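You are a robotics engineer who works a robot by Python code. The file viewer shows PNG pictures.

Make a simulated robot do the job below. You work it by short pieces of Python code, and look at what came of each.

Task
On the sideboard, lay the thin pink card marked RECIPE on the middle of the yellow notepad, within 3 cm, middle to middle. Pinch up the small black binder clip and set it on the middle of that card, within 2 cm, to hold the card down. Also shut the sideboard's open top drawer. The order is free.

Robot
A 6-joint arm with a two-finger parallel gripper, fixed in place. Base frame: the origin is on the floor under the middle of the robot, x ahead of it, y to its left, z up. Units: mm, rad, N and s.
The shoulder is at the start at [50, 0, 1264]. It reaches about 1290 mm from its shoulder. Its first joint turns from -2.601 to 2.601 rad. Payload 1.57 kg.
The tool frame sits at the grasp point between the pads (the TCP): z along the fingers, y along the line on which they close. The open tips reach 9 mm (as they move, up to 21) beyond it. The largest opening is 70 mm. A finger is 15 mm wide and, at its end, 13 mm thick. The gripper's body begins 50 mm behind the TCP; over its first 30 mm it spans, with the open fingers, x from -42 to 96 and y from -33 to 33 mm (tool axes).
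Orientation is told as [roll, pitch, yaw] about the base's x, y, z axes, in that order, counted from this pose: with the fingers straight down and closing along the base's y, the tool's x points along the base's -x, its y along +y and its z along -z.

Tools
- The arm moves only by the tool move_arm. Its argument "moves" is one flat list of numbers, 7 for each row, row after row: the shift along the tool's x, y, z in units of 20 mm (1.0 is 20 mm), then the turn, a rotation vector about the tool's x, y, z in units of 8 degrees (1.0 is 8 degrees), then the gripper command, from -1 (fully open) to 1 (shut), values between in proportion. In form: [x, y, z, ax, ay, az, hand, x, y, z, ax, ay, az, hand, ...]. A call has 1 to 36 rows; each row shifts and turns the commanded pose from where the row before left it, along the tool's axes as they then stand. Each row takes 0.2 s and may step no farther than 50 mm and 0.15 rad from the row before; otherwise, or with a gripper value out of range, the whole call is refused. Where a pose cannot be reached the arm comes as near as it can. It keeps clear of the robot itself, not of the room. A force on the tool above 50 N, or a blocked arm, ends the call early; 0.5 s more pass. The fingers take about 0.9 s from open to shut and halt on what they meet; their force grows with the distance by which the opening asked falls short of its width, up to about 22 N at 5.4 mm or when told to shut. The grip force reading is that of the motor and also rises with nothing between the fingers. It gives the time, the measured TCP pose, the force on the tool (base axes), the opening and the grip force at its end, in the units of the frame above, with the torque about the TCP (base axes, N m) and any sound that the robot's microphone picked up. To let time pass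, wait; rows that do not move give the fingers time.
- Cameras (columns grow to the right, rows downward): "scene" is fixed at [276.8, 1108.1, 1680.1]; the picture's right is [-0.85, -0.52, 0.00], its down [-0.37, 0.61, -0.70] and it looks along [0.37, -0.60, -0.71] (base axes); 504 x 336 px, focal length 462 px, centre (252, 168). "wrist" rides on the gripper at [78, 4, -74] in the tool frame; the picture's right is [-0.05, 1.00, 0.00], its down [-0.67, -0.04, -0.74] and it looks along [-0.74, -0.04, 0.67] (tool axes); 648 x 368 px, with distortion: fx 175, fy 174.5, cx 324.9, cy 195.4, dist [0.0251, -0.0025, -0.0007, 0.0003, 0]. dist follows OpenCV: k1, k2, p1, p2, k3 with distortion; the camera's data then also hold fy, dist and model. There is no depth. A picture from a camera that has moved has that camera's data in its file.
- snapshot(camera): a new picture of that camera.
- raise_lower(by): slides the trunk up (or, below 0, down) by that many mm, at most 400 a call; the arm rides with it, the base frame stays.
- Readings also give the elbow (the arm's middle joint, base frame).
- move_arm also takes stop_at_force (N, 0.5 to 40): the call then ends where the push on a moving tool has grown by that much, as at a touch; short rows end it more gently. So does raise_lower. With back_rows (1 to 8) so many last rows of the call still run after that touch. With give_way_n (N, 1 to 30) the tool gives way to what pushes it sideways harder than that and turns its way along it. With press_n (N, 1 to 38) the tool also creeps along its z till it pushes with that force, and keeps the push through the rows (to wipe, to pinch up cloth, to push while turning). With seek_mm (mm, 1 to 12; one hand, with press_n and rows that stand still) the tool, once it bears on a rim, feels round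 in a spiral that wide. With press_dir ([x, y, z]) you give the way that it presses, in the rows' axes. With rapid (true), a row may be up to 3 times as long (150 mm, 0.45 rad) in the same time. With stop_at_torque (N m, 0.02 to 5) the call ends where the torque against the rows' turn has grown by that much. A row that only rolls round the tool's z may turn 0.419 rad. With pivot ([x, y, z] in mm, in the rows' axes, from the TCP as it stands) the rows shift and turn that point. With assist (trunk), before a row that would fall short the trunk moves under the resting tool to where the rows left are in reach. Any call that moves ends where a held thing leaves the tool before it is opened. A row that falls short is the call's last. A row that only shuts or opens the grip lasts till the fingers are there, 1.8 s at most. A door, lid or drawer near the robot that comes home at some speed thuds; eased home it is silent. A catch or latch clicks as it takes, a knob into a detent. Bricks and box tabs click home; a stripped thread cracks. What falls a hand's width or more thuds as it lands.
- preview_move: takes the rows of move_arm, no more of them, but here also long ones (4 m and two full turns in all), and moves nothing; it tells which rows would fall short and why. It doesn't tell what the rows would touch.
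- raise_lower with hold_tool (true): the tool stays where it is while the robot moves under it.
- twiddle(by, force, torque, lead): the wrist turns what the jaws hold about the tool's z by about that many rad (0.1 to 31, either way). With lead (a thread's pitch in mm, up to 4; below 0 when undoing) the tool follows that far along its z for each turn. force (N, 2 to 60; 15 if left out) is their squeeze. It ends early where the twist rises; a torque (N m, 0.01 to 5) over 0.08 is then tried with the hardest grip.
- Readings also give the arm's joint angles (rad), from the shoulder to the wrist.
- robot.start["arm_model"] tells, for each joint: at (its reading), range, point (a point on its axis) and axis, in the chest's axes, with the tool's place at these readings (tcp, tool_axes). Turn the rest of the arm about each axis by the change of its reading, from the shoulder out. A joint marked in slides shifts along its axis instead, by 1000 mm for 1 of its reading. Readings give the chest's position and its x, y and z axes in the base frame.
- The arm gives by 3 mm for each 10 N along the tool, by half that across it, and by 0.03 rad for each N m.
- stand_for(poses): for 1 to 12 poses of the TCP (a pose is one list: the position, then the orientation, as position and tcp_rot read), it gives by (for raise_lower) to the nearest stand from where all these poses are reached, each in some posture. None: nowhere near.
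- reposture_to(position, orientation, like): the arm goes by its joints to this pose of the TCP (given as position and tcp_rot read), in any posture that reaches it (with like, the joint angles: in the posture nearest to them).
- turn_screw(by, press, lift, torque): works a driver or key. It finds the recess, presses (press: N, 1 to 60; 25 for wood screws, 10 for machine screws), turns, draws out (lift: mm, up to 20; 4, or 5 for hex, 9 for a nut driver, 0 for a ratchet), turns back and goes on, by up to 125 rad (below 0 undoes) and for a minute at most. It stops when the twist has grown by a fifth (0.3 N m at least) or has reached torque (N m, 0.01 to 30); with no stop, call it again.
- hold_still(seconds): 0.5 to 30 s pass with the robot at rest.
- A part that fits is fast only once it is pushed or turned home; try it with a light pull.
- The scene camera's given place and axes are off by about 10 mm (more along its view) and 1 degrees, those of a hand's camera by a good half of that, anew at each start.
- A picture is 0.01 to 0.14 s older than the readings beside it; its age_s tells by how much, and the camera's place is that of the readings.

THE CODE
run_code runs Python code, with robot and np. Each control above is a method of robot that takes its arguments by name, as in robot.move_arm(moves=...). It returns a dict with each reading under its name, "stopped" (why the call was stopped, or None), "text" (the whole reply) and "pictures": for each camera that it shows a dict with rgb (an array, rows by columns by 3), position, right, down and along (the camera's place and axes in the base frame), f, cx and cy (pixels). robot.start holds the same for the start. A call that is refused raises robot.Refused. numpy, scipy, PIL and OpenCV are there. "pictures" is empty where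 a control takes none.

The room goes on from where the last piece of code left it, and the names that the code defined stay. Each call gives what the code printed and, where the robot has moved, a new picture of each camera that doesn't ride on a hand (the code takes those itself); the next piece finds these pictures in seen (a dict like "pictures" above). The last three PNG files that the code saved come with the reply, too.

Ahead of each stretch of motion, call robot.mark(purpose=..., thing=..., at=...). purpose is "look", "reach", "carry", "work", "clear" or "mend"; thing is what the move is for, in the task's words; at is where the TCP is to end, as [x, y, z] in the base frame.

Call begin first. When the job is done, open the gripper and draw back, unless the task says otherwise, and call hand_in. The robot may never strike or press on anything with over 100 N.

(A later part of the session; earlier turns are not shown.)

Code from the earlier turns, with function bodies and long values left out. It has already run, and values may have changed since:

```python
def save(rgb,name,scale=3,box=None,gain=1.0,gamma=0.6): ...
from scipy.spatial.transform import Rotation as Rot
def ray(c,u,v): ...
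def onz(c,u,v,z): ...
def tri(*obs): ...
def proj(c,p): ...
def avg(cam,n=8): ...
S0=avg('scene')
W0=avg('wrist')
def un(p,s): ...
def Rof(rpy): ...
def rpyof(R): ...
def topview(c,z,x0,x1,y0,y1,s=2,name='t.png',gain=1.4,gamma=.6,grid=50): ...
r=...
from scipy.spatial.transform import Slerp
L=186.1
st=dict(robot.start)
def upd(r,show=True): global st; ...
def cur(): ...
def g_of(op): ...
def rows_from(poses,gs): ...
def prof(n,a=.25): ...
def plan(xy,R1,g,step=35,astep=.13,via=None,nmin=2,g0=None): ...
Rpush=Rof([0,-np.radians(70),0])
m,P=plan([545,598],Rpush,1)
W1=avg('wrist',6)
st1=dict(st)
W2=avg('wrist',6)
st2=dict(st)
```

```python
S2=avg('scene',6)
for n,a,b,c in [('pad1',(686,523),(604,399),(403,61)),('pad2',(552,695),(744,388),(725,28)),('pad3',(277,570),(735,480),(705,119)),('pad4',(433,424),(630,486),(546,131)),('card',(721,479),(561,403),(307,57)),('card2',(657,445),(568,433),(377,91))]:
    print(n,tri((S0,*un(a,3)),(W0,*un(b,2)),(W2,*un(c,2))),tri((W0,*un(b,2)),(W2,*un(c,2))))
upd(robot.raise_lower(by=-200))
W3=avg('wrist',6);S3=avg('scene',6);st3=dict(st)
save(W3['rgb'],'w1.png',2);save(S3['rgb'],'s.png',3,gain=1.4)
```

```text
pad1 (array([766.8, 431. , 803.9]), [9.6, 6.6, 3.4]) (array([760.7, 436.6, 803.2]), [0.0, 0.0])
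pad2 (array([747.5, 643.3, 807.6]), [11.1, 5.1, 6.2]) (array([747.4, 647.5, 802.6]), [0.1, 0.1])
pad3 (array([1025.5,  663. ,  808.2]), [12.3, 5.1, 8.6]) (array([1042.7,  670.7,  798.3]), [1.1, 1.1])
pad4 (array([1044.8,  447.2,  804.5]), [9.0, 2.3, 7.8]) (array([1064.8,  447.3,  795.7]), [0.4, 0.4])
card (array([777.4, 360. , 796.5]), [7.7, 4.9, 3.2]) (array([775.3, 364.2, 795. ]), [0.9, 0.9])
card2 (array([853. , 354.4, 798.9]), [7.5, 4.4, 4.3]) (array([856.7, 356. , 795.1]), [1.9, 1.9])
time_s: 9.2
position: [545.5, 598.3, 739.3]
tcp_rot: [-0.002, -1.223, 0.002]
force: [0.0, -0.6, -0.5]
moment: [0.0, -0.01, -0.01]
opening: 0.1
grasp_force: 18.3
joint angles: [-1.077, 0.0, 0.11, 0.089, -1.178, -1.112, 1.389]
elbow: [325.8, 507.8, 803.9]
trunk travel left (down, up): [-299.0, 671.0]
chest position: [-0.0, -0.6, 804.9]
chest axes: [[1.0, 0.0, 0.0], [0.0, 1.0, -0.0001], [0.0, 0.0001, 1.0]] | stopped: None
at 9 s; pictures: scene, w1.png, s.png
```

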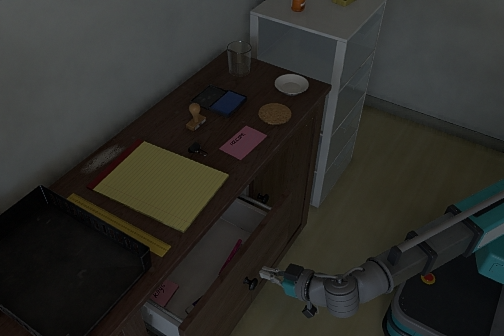

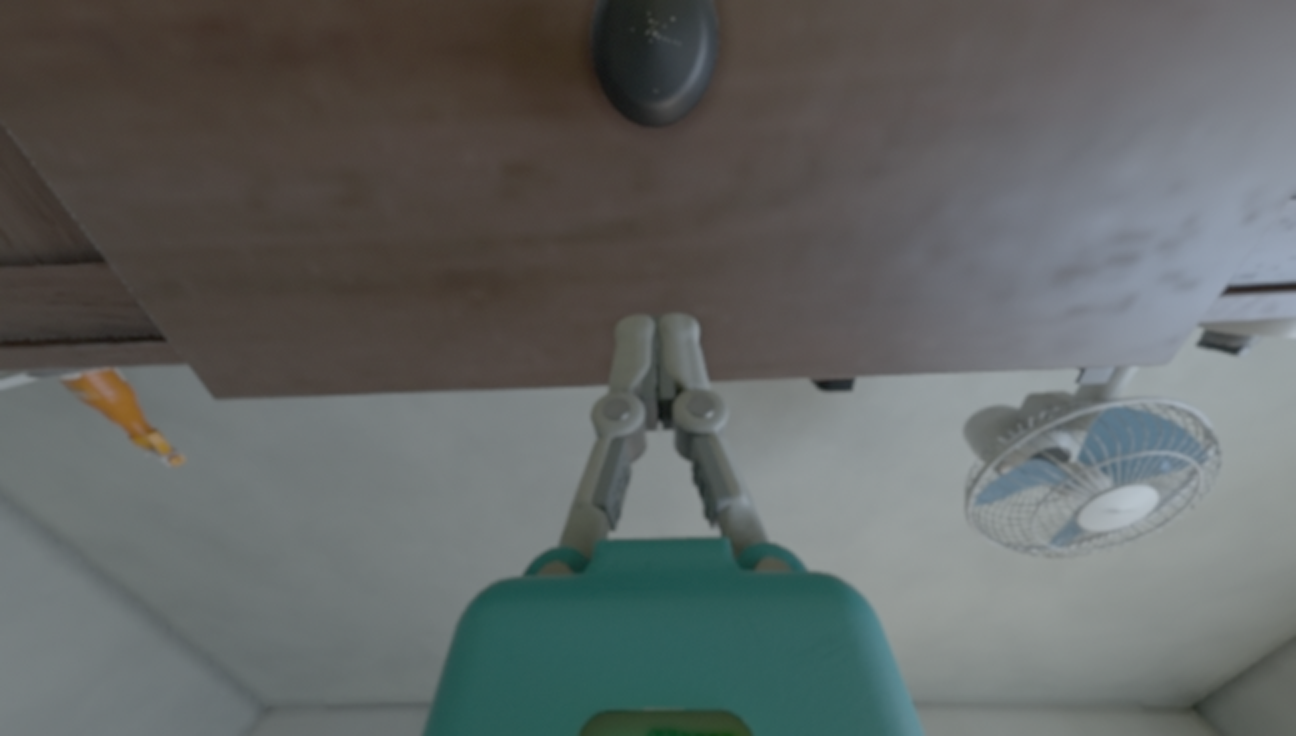

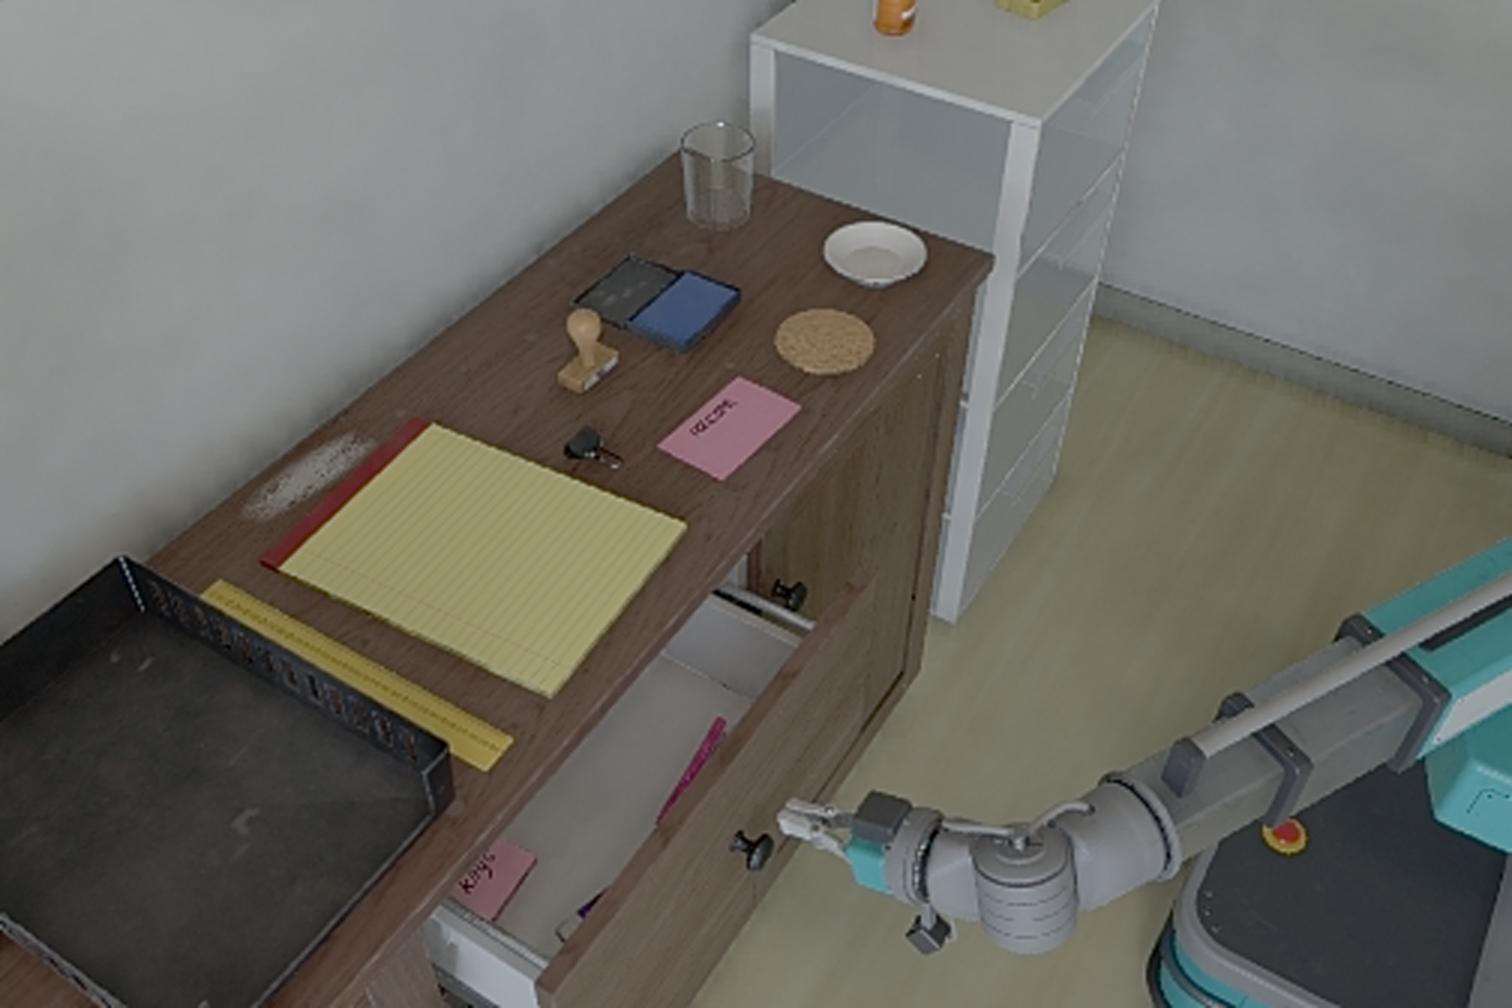

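```python
print(tri((W0,*un((538,304),2)),(W3,*un((215,398),2))),tri((W0,*un((911,286),2)),(W3,*un((1170,364),2))))
print('top edge',onz(W3,*un((100,367),2),795),onz(W3,*un((100,343),2),775),onz(W0,*un((660,372),2),795),onz(W0,*un((660,365),2),775))
print('door/top line W0', onz(W0,*un((866,352),2),770))
p,R=cur()
def line(d,steps,g):
    p,R=cur();d=np.array(d,float)/np.linalg.norm(d);out=[]
    for s_ in steps: out+=list(R.T@d*s_/20)+[0,0,0,g]
    return [float(x) for x in out]
steps=[10]*14+[4]*2+[2.5]*14
m=line([1,0,0],steps,1);print(sum(steps),robot.preview_move(moves=m)['text'])
robot.mark(purpose='work',thing="the sideboard's open top drawer",at=[712,598,739])
upd(robot.move_arm(moves=m,stop_at_force=20))
W4=avg('wrist',6);S4=avg('scene',6);st4=dict(st)
save(W4['rgb'],'w1.png',2);save(S4['rgb'],'s.png',3,gain=1.4)
```

```text
(array([607.2, 372.3, 771.3]), [0.7, 0.7]) (array([607.3, 831.6, 771.6]), [0.7, 0.7])
top edge [719.57538012 130.0025816  795.        ] [721.6939426  143.30167172 775.        ] [714.77627251 524.29993103 795.        ] [720.00055292 524.48646556 775.        ]
door/top line W0 [715.16647078 822.21103506 770.        ]
183.0 every row is in reach
time_s: 17.9
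position: [709.0, 597.7, 740.1]
tcp_rot: [0.0, -1.221, 0.004]
force: [-2.0, -0.4, 0.6]
moment: [-0.01, -0.01, -0.01]
opening: 0.1
grasp_force: 16.5
joint angles: [-0.89, 0.0, 0.155, 0.134, -1.129, -0.937, 1.299]
elbow: [471.3, 519.1, 802.2]
joints allow a turn about the tool's z of: [1.571, -4.189]
trunk travel left (down, up): [-299.0, 671.0]
chest position: [-0.0, -0.7, 804.9]
chest axes: [[1.0, 0.0, 0.0002], [0.0, 1.0, -0.0001], [-0.0002, 0.0001, 1.0]]
heard: click
stopped in row 27: the force on the tool changed by as much as was asked; the commanded pose now lies on the row's line, as far along as the tool got | stopped: stopped in row 27: the force on the tool changed by as much as was asked; the commanded pose now lies on the row's line, as far along as the tool got
at 18 s; pictures: scene, w1.png, s.png
```

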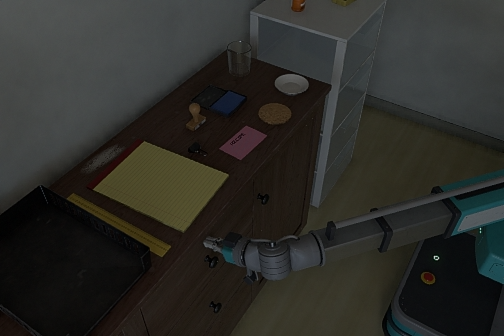

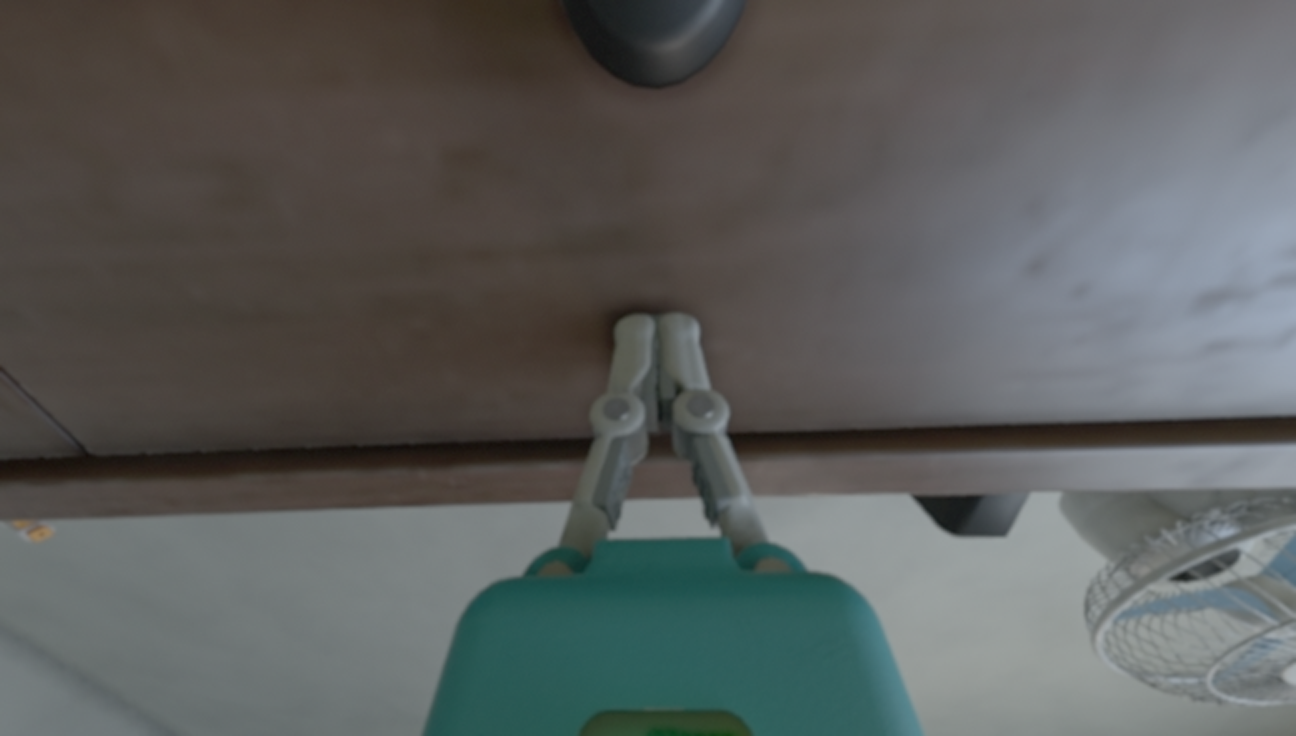

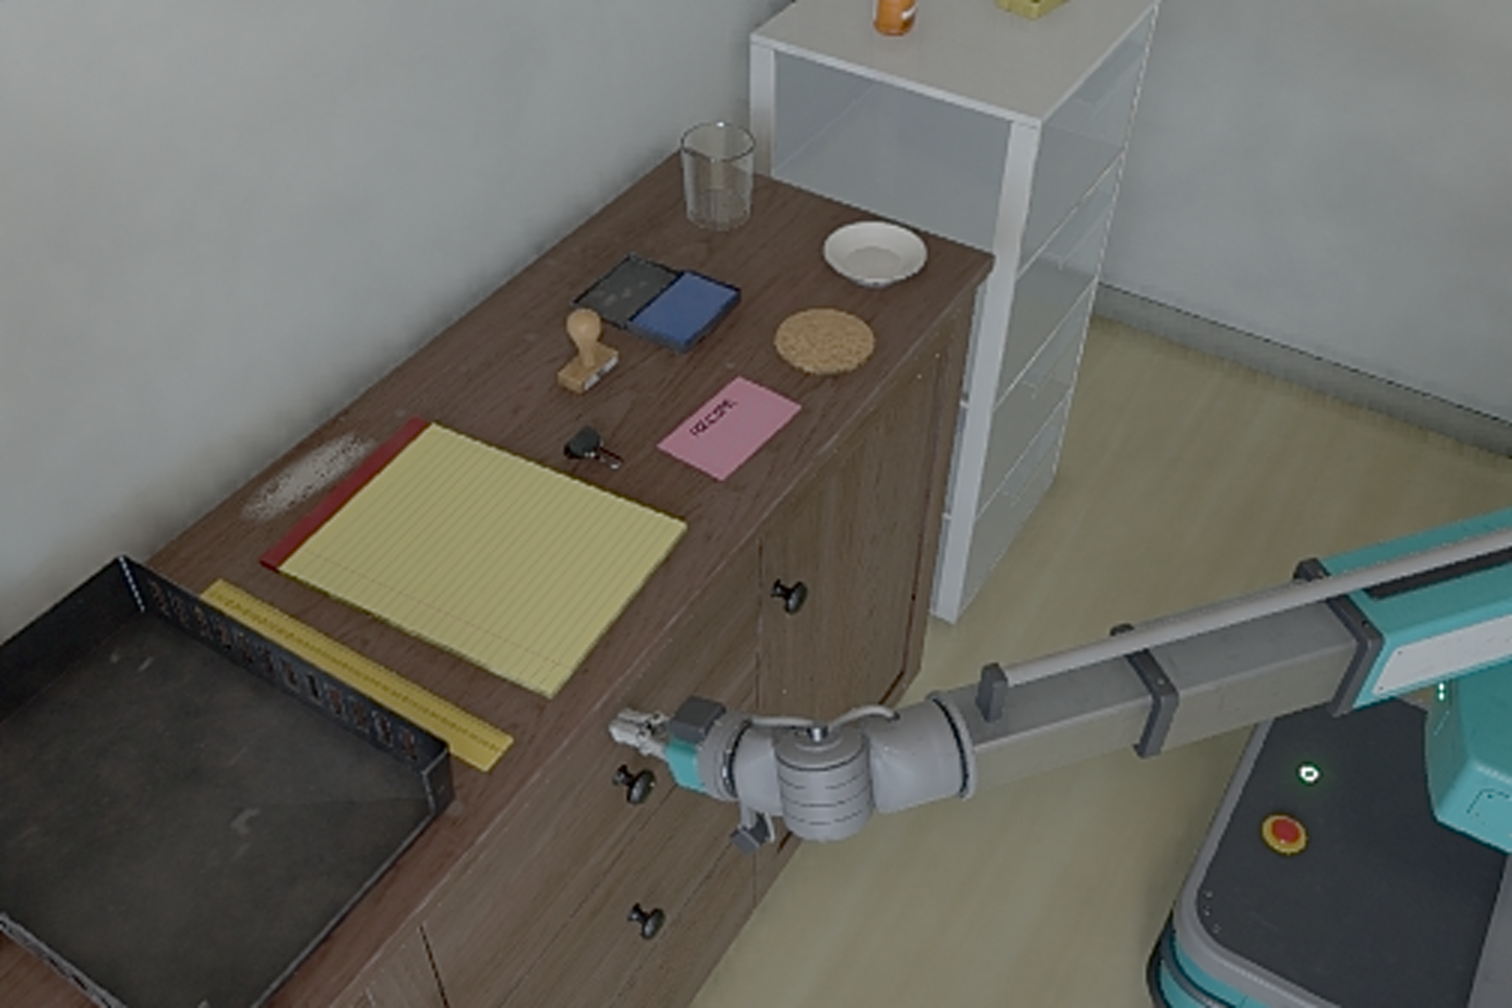

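```python
robot.mark(purpose='clear',thing="the sideboard's top drawer",at=[668,590,740])
m,P=plan([668,590],None,1,step=16);upd(robot.move_arm(moves=m))
W5=avg('wrist',4);st5=dict(st)
robot.mark(purpose='reach',thing="the thin pink card marked RECIPE",at=[821,296,816])
upd(robot.raise_lower(by=235))
m,P=plan([821,296],Rof([0,0,-.078]),1,step=42);print(len(m)//7,P[-1][0]);pv=robot.preview_move(moves=m)['text'];print(pv)
if pv.startswith('every'):
    upd(robot.move_arm(moves=m))
W6=avg('wrist',6);S6=avg('scene',6);st6=dict(st)
save(W5['rgb'],'w0.png',2);save(W6['rgb'],'w1.png',2);save(S6['rgb'],'s.png',3,gain=1.4)
```

```text
time_s: 19.1
position: [669.4, 591.0, 740.1]
tcp_rot: [0.0, -1.223, 0.004]
force: [-0.1, -0.1, -0.8]
moment: [-0.01, 0.04, 0.0]
opening: 0.1
grasp_force: 17.9
joint angles: [-0.925, 0.0, 0.14, 0.119, -1.143, -0.969, 1.318]
elbow: [436.2, 511.5, 801.4]
joints allow a turn about the tool's z of: [1.571, -4.189]
trunk travel left (down, up): [-299.0, 671.0]
chest position: [-0.0, -0.7, 804.9]
chest axes: [[1.0, 0.0, 0.0], [0.0, 1.0, -0.0001], [0.0, 0.0001, 1.0]] | stopped: None
time_s: 22.2
position: [669.4, 590.0, 974.9]
tcp_rot: [-0.002, -1.223, 0.004]
force: [0.3, -0.5, 0.8]
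moment: [-0.02, -0.02, 0.01]
opening: 0.1
grasp_force: 18.5
joint angles: [-0.925, 0.0, 0.14, 0.119, -1.141, -0.97, 1.318]
elbow: [436.1, 512.5, 1038.7]
trunk travel left (down, up): [-534.0, 436.0]
chest position: [0.6, 1.0, 1039.0]
chest axes: [[1.0, 0.0, -0.0001], [0.0, 1.0, -0.0001], [0.0001, 0.0001, 1.0]] | stopped: None
13 [821.         296.         852.22776036]
every row is in reach
time_s: 25.1
position: [820.7, 294.7, 853.2]
tcp_rot: [0.005, 0.006, -0.078]
force: [-0.5, -0.2, -0.2]
moment: [0.04, 0.0, 0.02]
opening: 0.1
grasp_force: 17.7
joint angles: [-0.365, 0.0, 0.182, 0.162, 0.005, -1.573, 0.443]
elbow: [723.7, 256.8, 1040.9]
joints allow a turn about the tool's z of: [2.443, -3.316]
trunk travel left (down, up): [-534.0, 436.0]
chest position: [0.7, 0.8, 1039.1]
chest axes: [[1.0, 0.0, -0.0002], [0.0, 1.0, 0.0001], [0.0002, -0.0001, 1.0]] | stopped: None
at 25 s; pictures: scene, w0.png, w1.png, s.png
```

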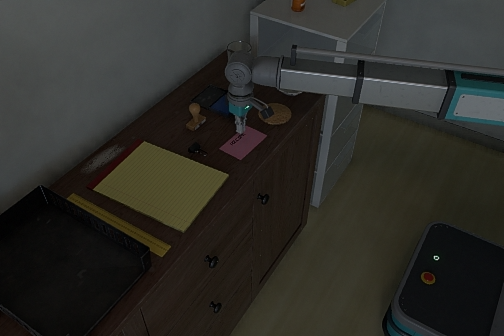

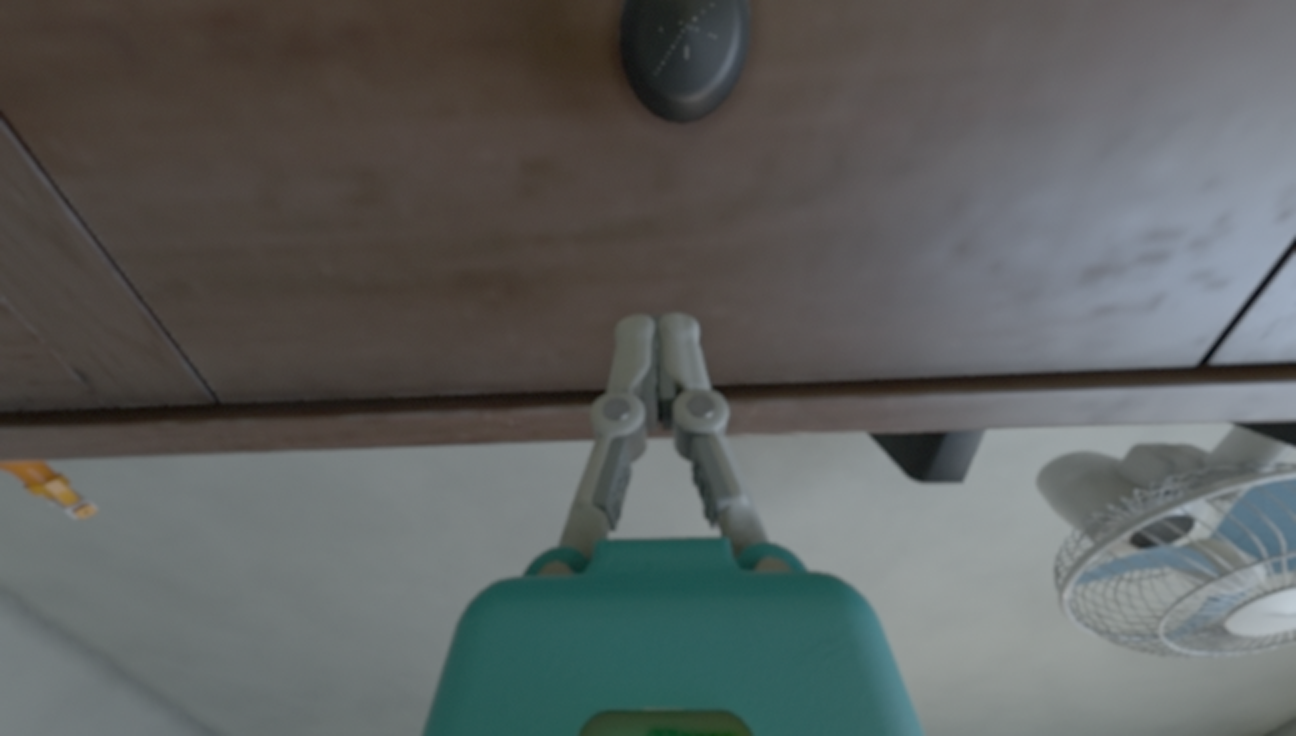

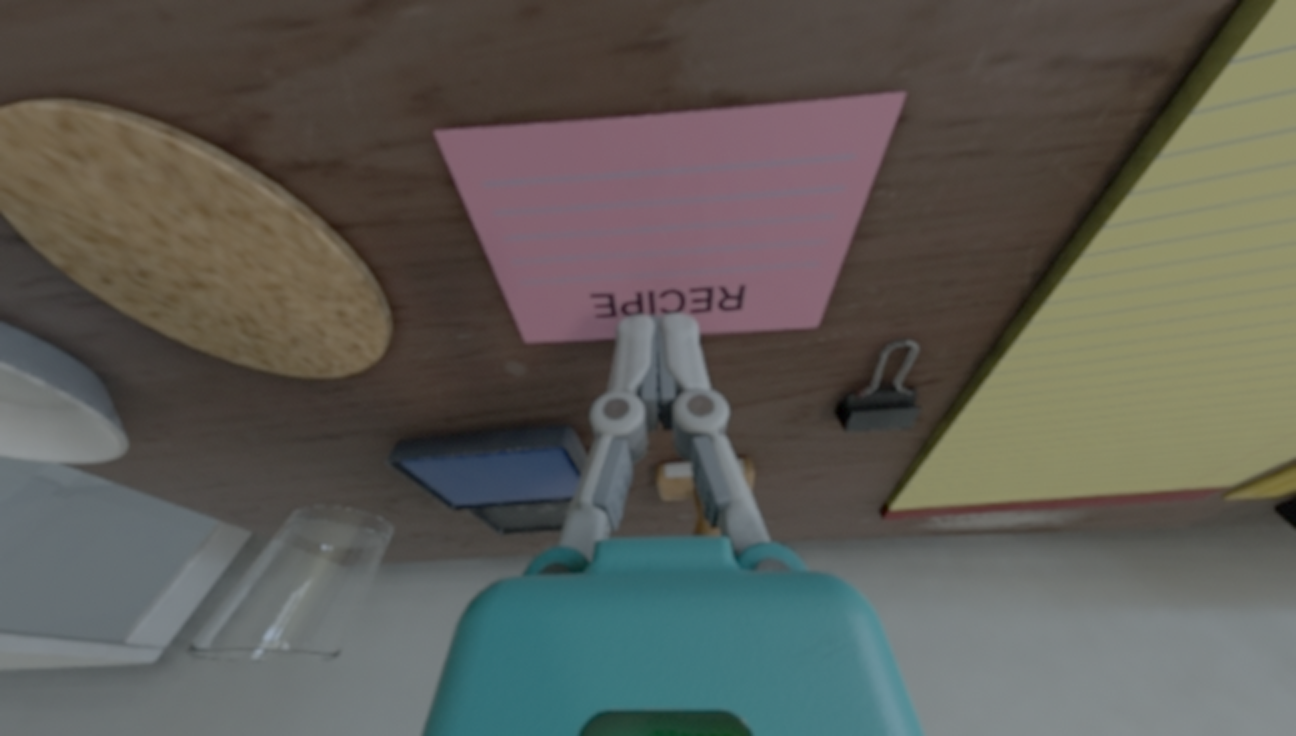

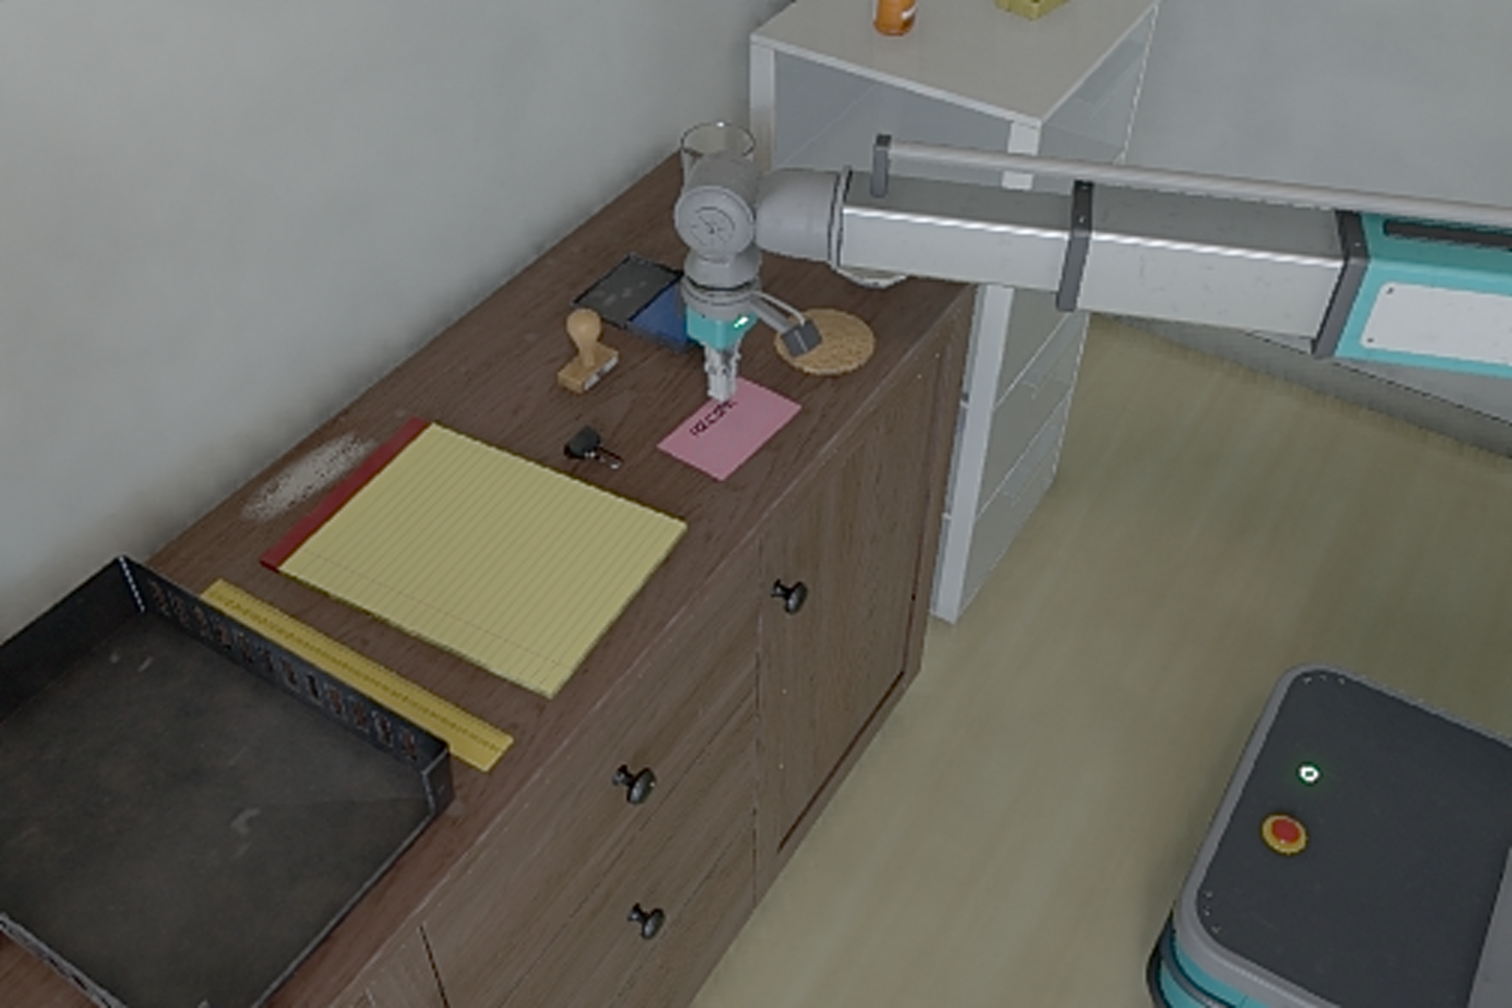

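```python
cs=[(435,132),(905,92),(818,327),(525,342)]
for z in (790,795,800):
    Q=np.array([onz(W6,*un(c,2),z) for c in cs]);print(z,Q[:,:2].round(1).tolist(),Q.mean(0).round(1),np.linalg.norm(Q-np.roll(Q,-1,0),axis=1).round(1))
topview(W6,795,740,1000,180,480,4,'t.png',gain=1,grid=20)
upd(robot.raise_lower(by=-48,stop_at_force=3))
W7=avg('wrist',6);st7=dict(st);save(W7['rgb'],'w1.png',2)
```

```text
790 [[761.6, 233.2], [771.4, 377.0], [857.6, 371.3], [847.5, 226.9]] [809.5 302.1 790. ] [144.1  86.4 144.8  86.1]
795 [[760.9, 235.7], [770.3, 374.3], [853.4, 368.9], [843.6, 229.7]] [807.1 302.2 795. ] [138.9  83.3 139.5  82.9]
800 [[760.2, 238.3], [769.2, 371.7], [849.2, 366.4], [839.8, 232.5]] [804.6 302.2 800. ] [133.6  80.1 134.2  79.8]
time_s: 27.8
position: [819.7, 294.1, 821.5]
tcp_rot: [0.004, 0.002, -0.078]
force: [1.2, -0.1, 5.1]
moment: [-0.04, -0.06, -0.05]
opening: 0.1
grasp_force: 15.7
joint angles: [-0.365, 0.0, 0.182, 0.162, 0.003, -1.571, 0.443]
elbow: [726.7, 260.1, 1009.4]
trunk travel left (down, up): [-504.0, 466.0]
chest position: [0.2, -0.4, 1007.6]
chest axes: [[1.0, 0.0, 0.0003], [0.0, 1.0, 0.0001], [-0.0003, -0.0001, 1.0]]
stopped: the force on the tool changed by as much as was asked; the commanded pose is now the measured one | stopped: the force on the tool changed by as much as was asked; the commanded pose is now the measured one
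at 28 s; pictures: scene, t.png, w1.png
```

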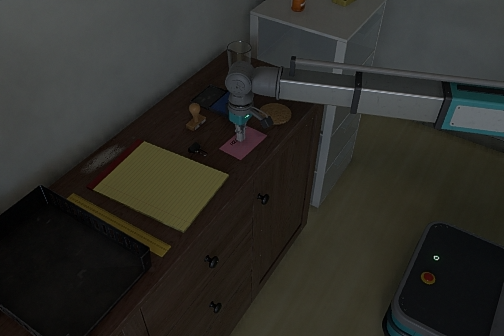

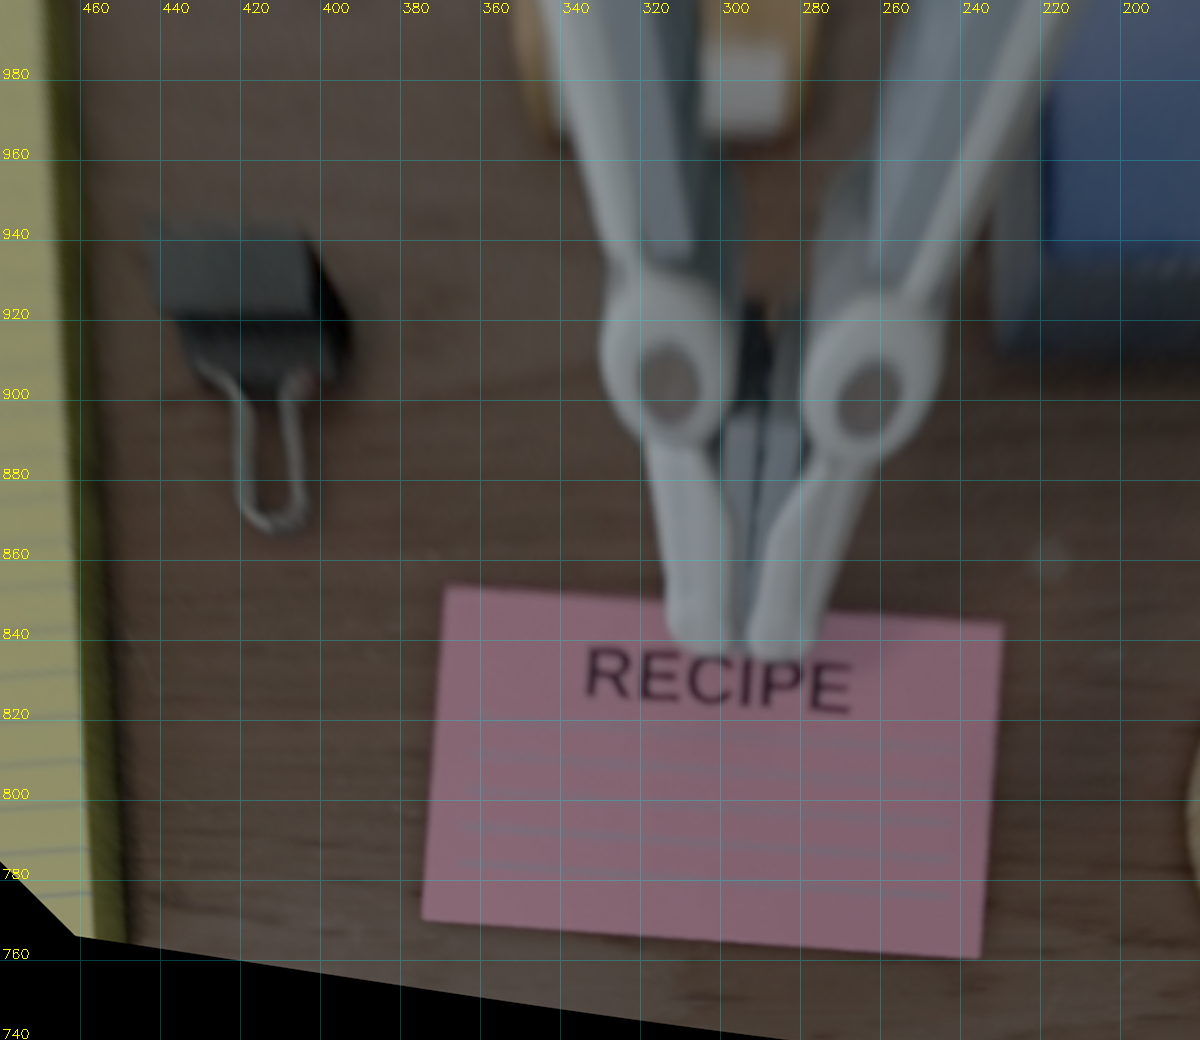

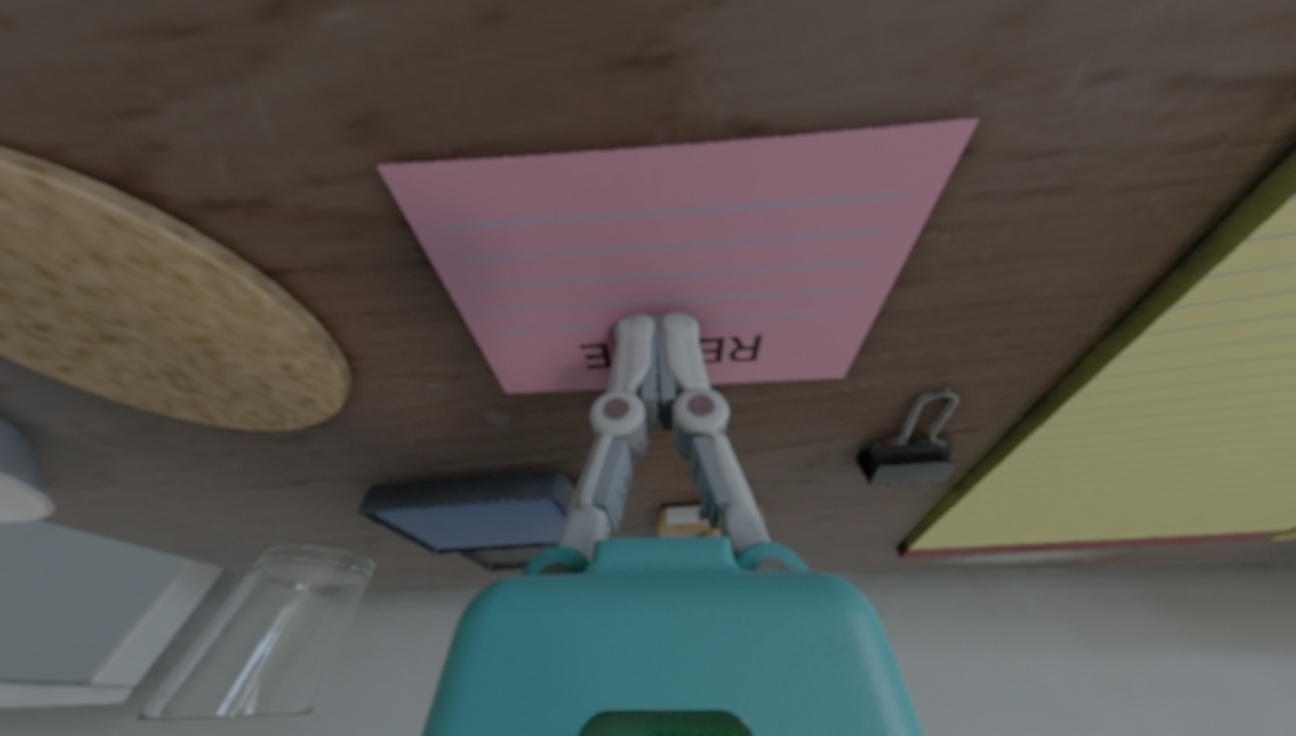

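```python
from scipy.optimize import least_squares
st0=dict(robot.start)
for Wc,s_ in ((W0,st0),(W1,st1),(W2,st2),(W3,st3),(W4,st4),(W5,st5),(W6,st6),(W7,st7)): Wc['st']=s_
def corr(c,x):
    d=dict(c);M=np.array([c['right'],c['down'],c['along']]).T
    d['position']=np.array(c['position'])+M@x[:3];M2=M@Rot.from_rotvec(x[3:6]).as_matrix()
    d['right'],d['down'],d['along']=M2.T;return d
def s10(p): u=un(p,10);return (u[0]+170,u[1]+100)
def w7(p): u=un(p,7);return (u[0]+220,u[1]+130)
O={'c0':[(S0,s10((975,355))),(W2,un((106,63),2)),(W6,un((434,131),2)),(W7,un((377,166),2))],
'c1':[(S0,s10((705,606))),(W0,w7((418,496))),(W2,un((307,57),2)),(W6,un((906,92),2)),(W7,un((978,118),2))],
'c2':[(S0,s10((488,488))),(W0,w7((452,605))),(W2,un((377,91),2)),(W6,un((818,327),2)),(W7,un((845,377),2))],
'c3':[(S0,s10((765,253))),(W2,un((222,95),2)),(W6,un((525,342),2)),(W7,un((506,393),2))],
'p1':[(S0,un((686,523),3)),(W0,w7((568,490))),(W2,un((403,61),2))],
'p2':[(S0,un((552,693),3)),(W0,w7((1066,447))),(W2,un((725,28),2))],
'p3':[(S0,un((277,570),3)),(W0,w7((1030,765))),(W2,un((705,119),2))],
'p4':[(S0,un((433,424),3)),(W0,w7((672,792))),(W2,un((546,131),2)),(W6,un((889,510),2)),(W7,un((909,550),2))],
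'd1':[(S0,un((872,580),3)),(W0,un((538,304),2)),(W3,un((215,398),2))],
'd2':[(S0,un((553,995),3)),(W0,un((911,286),2)),(W3,un((1170,364),2))],
'e1':[(W4,un((90,455),2)),(W5,un((218,403),2))],
}
names=list(O);X0=np.concatenate([tri(*[(c,*p) for c,p in O[n]])[0] for n in names])
tipobs=[(st3,un((780,818),3)),(st4,un((610,727),3)),(st6,un((722,397),3))]
def res(x):
    r=list(x[:3]/5)+list(x[3:6]/.01)+list(x[6:9]/[10,10,20])+list(x[9:12]/.018)
    X=dict(zip(names,x[12:].reshape(-1,3)))
    for n in names:
        for c,p in O[n]: r+=list((proj(corr(c,x[:6] if 'dist' in c else x[6:12]),X[n])-p)/.6)
    for n in ('c0','c1','c2','c3'): r.append((X[n][2]-801)/.7)
    for n in ('p2','p3','p4'): r.append((X[n][2]-X['p1'][2])/.5)
    r+=[(X['e1'][0]-731)/1.5,(X['e1'][1]-X['d1'][1])/1,(X['e1'][2]-X['d1'][2])/.5]
    for s_,p in tipobs: r+=list((proj(corr(S0,x[6:12]),s_['position']+Rof(s_['tcp_rot'])@[0,0,20])-p)/1.2)
    r+=list((proj(corr(W7,x[:6]),st7['position']+Rof(st7['tcp_rot'])@[6.5,0,20])-un((657,316),2))/[.7,2])
    return np.array(r)
sol=least_squares(res,np.r_[np.zeros(12),X0],loss='soft_l1',x_scale=np.r_[[1]*3,[.003]*3,[1]*3,[.003]*3,np.ones(len(X0))])
xc=sol.x;print(xc[:12].round(4),np.sqrt(np.mean(sol.fun**2)))
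X=dict(zip(names,xc[12:].reshape(-1,3)))
for n in names: print(n,X[n].round(1))
Q=np.array([X[n] for n in ('c0','c1','c2','c3')]);print(Q.mean(0),np.linalg.norm(Q-np.roll(Q,-1,0),axis=1))
Q=np.array([X[n] for n in ('p1','p2','p3','p4')]);print(Q.mean(0),np.linalg.norm(Q-np.roll(Q,-1,0),axis=1))
def C(c): return corr(c,xc[:6] if 'dist' in c else xc[6:12])
for Wc,ps in ((W4,[(150,516),(500,502),(850,495),(1200,489)]),(W5,[(100,457),(500,444),(850,433),(1200,425)])):
    print([onz(C(Wc),*un(p,2),800).round(1).tolist() for p in ps])
topview(C(S0),801,660,1120,100,760,2,'t.png')
```

```text
[-3.9173e+00 -2.8620e-01  5.8572e+00 -3.8000e-03  2.1000e-03 -1.0000e-04
 -2.1090e-01  7.4955e+00 -7.8906e+00  9.0000e-04 -1.2000e-03 -1.8600e-02] 0.865198975928827
c0 [763.9 238.2 801.7]
c1 [772.7 365.3 800.9]
c2 [848.7 359.9 801.4]
c3 [840.2 231.9 801.2]
p1 [766.3 432.5 806.9]
p2 [748.4 642.7 807.1]
p3 [1024.7  663.9  806.7]
p4 [1039.7  452.3  806.8]
d1 [609.3 371.9 773.3]
d2 [608.6 824.2 772.8]
e1 [727.3 372.1 773.7]
[806.36914758 298.83549718 801.3145567 ] [127.4709956   76.18025034 128.33034906  76.55604977]
[894.78549664 547.87634479 806.86101742] [211.02149793 277.08210297 212.15319097 274.0697542 ]
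[[720.1, 385.5, 800.0], [721.2, 528.5, 800.0], [720.4, 668.8, 800.0], [720.7, 792.7, 800.0]]
[[720.7, 303.7, 800.0], [720.4, 506.8, 800.0], [720.8, 679.6, 800.0], [719.8, 830.7, 800.0]]
at 28 s; pictures: t.png
```

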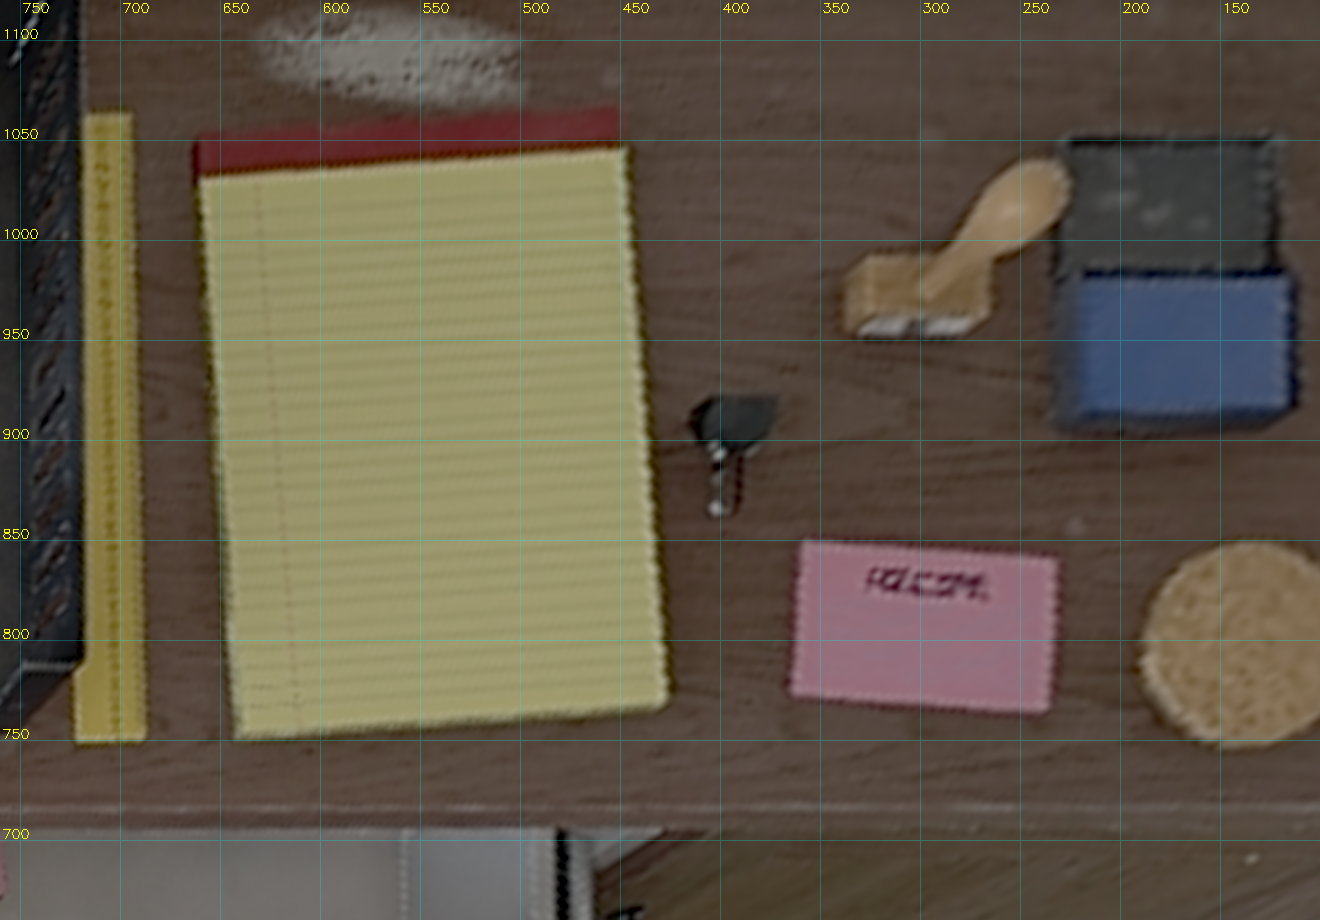

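```python
m,P=plan([743,296],Rof([0.002,0,-.010]),1,step=8,nmin=8);print(len(m)//7,robot.preview_move(moves=m)['text'])
robot.mark(purpose='work',thing="the thin pink card marked RECIPE",at=[743,296,821])
upd(robot.move_arm(moves=m))
W8=avg('wrist',6);S8=avg('scene',8);st8=dict(st);save(W8['rgb'],'w1.png',2)
topview(C(S8),801,640,900,150,480,4,'t.png',grid=20);topview(C(W8),801,640,900,150,480,4,'t2.png',gain=1,grid=20)
```

```text
13 every row is in reach
time_s: 30.6
position: [742.7, 296.3, 822.3]
tcp_rot: [0.002, -0.004, -0.009]
force: [1.7, 0.7, 7.8]
moment: [0.04, 0.02, -0.04]
opening: 0.1
grasp_force: 16.3
joint angles: [-0.403, 0.0, 0.145, 0.127, 0.002, -1.566, 0.414]
elbow: [651.5, 253.1, 1007.9]
joints allow a turn about the tool's z of: [2.443, -3.316]
trunk travel left (down, up): [-504.0, 466.0]
chest position: [0.3, -0.4, 1007.7]
chest axes: [[1.0, 0.0, 0.0003], [0.0, 1.0, 0.0001], [-0.0003, -0.0001, 1.0]] | stopped: None
at 31 s; pictures: scene, w1.png, t.png, t2.png
```

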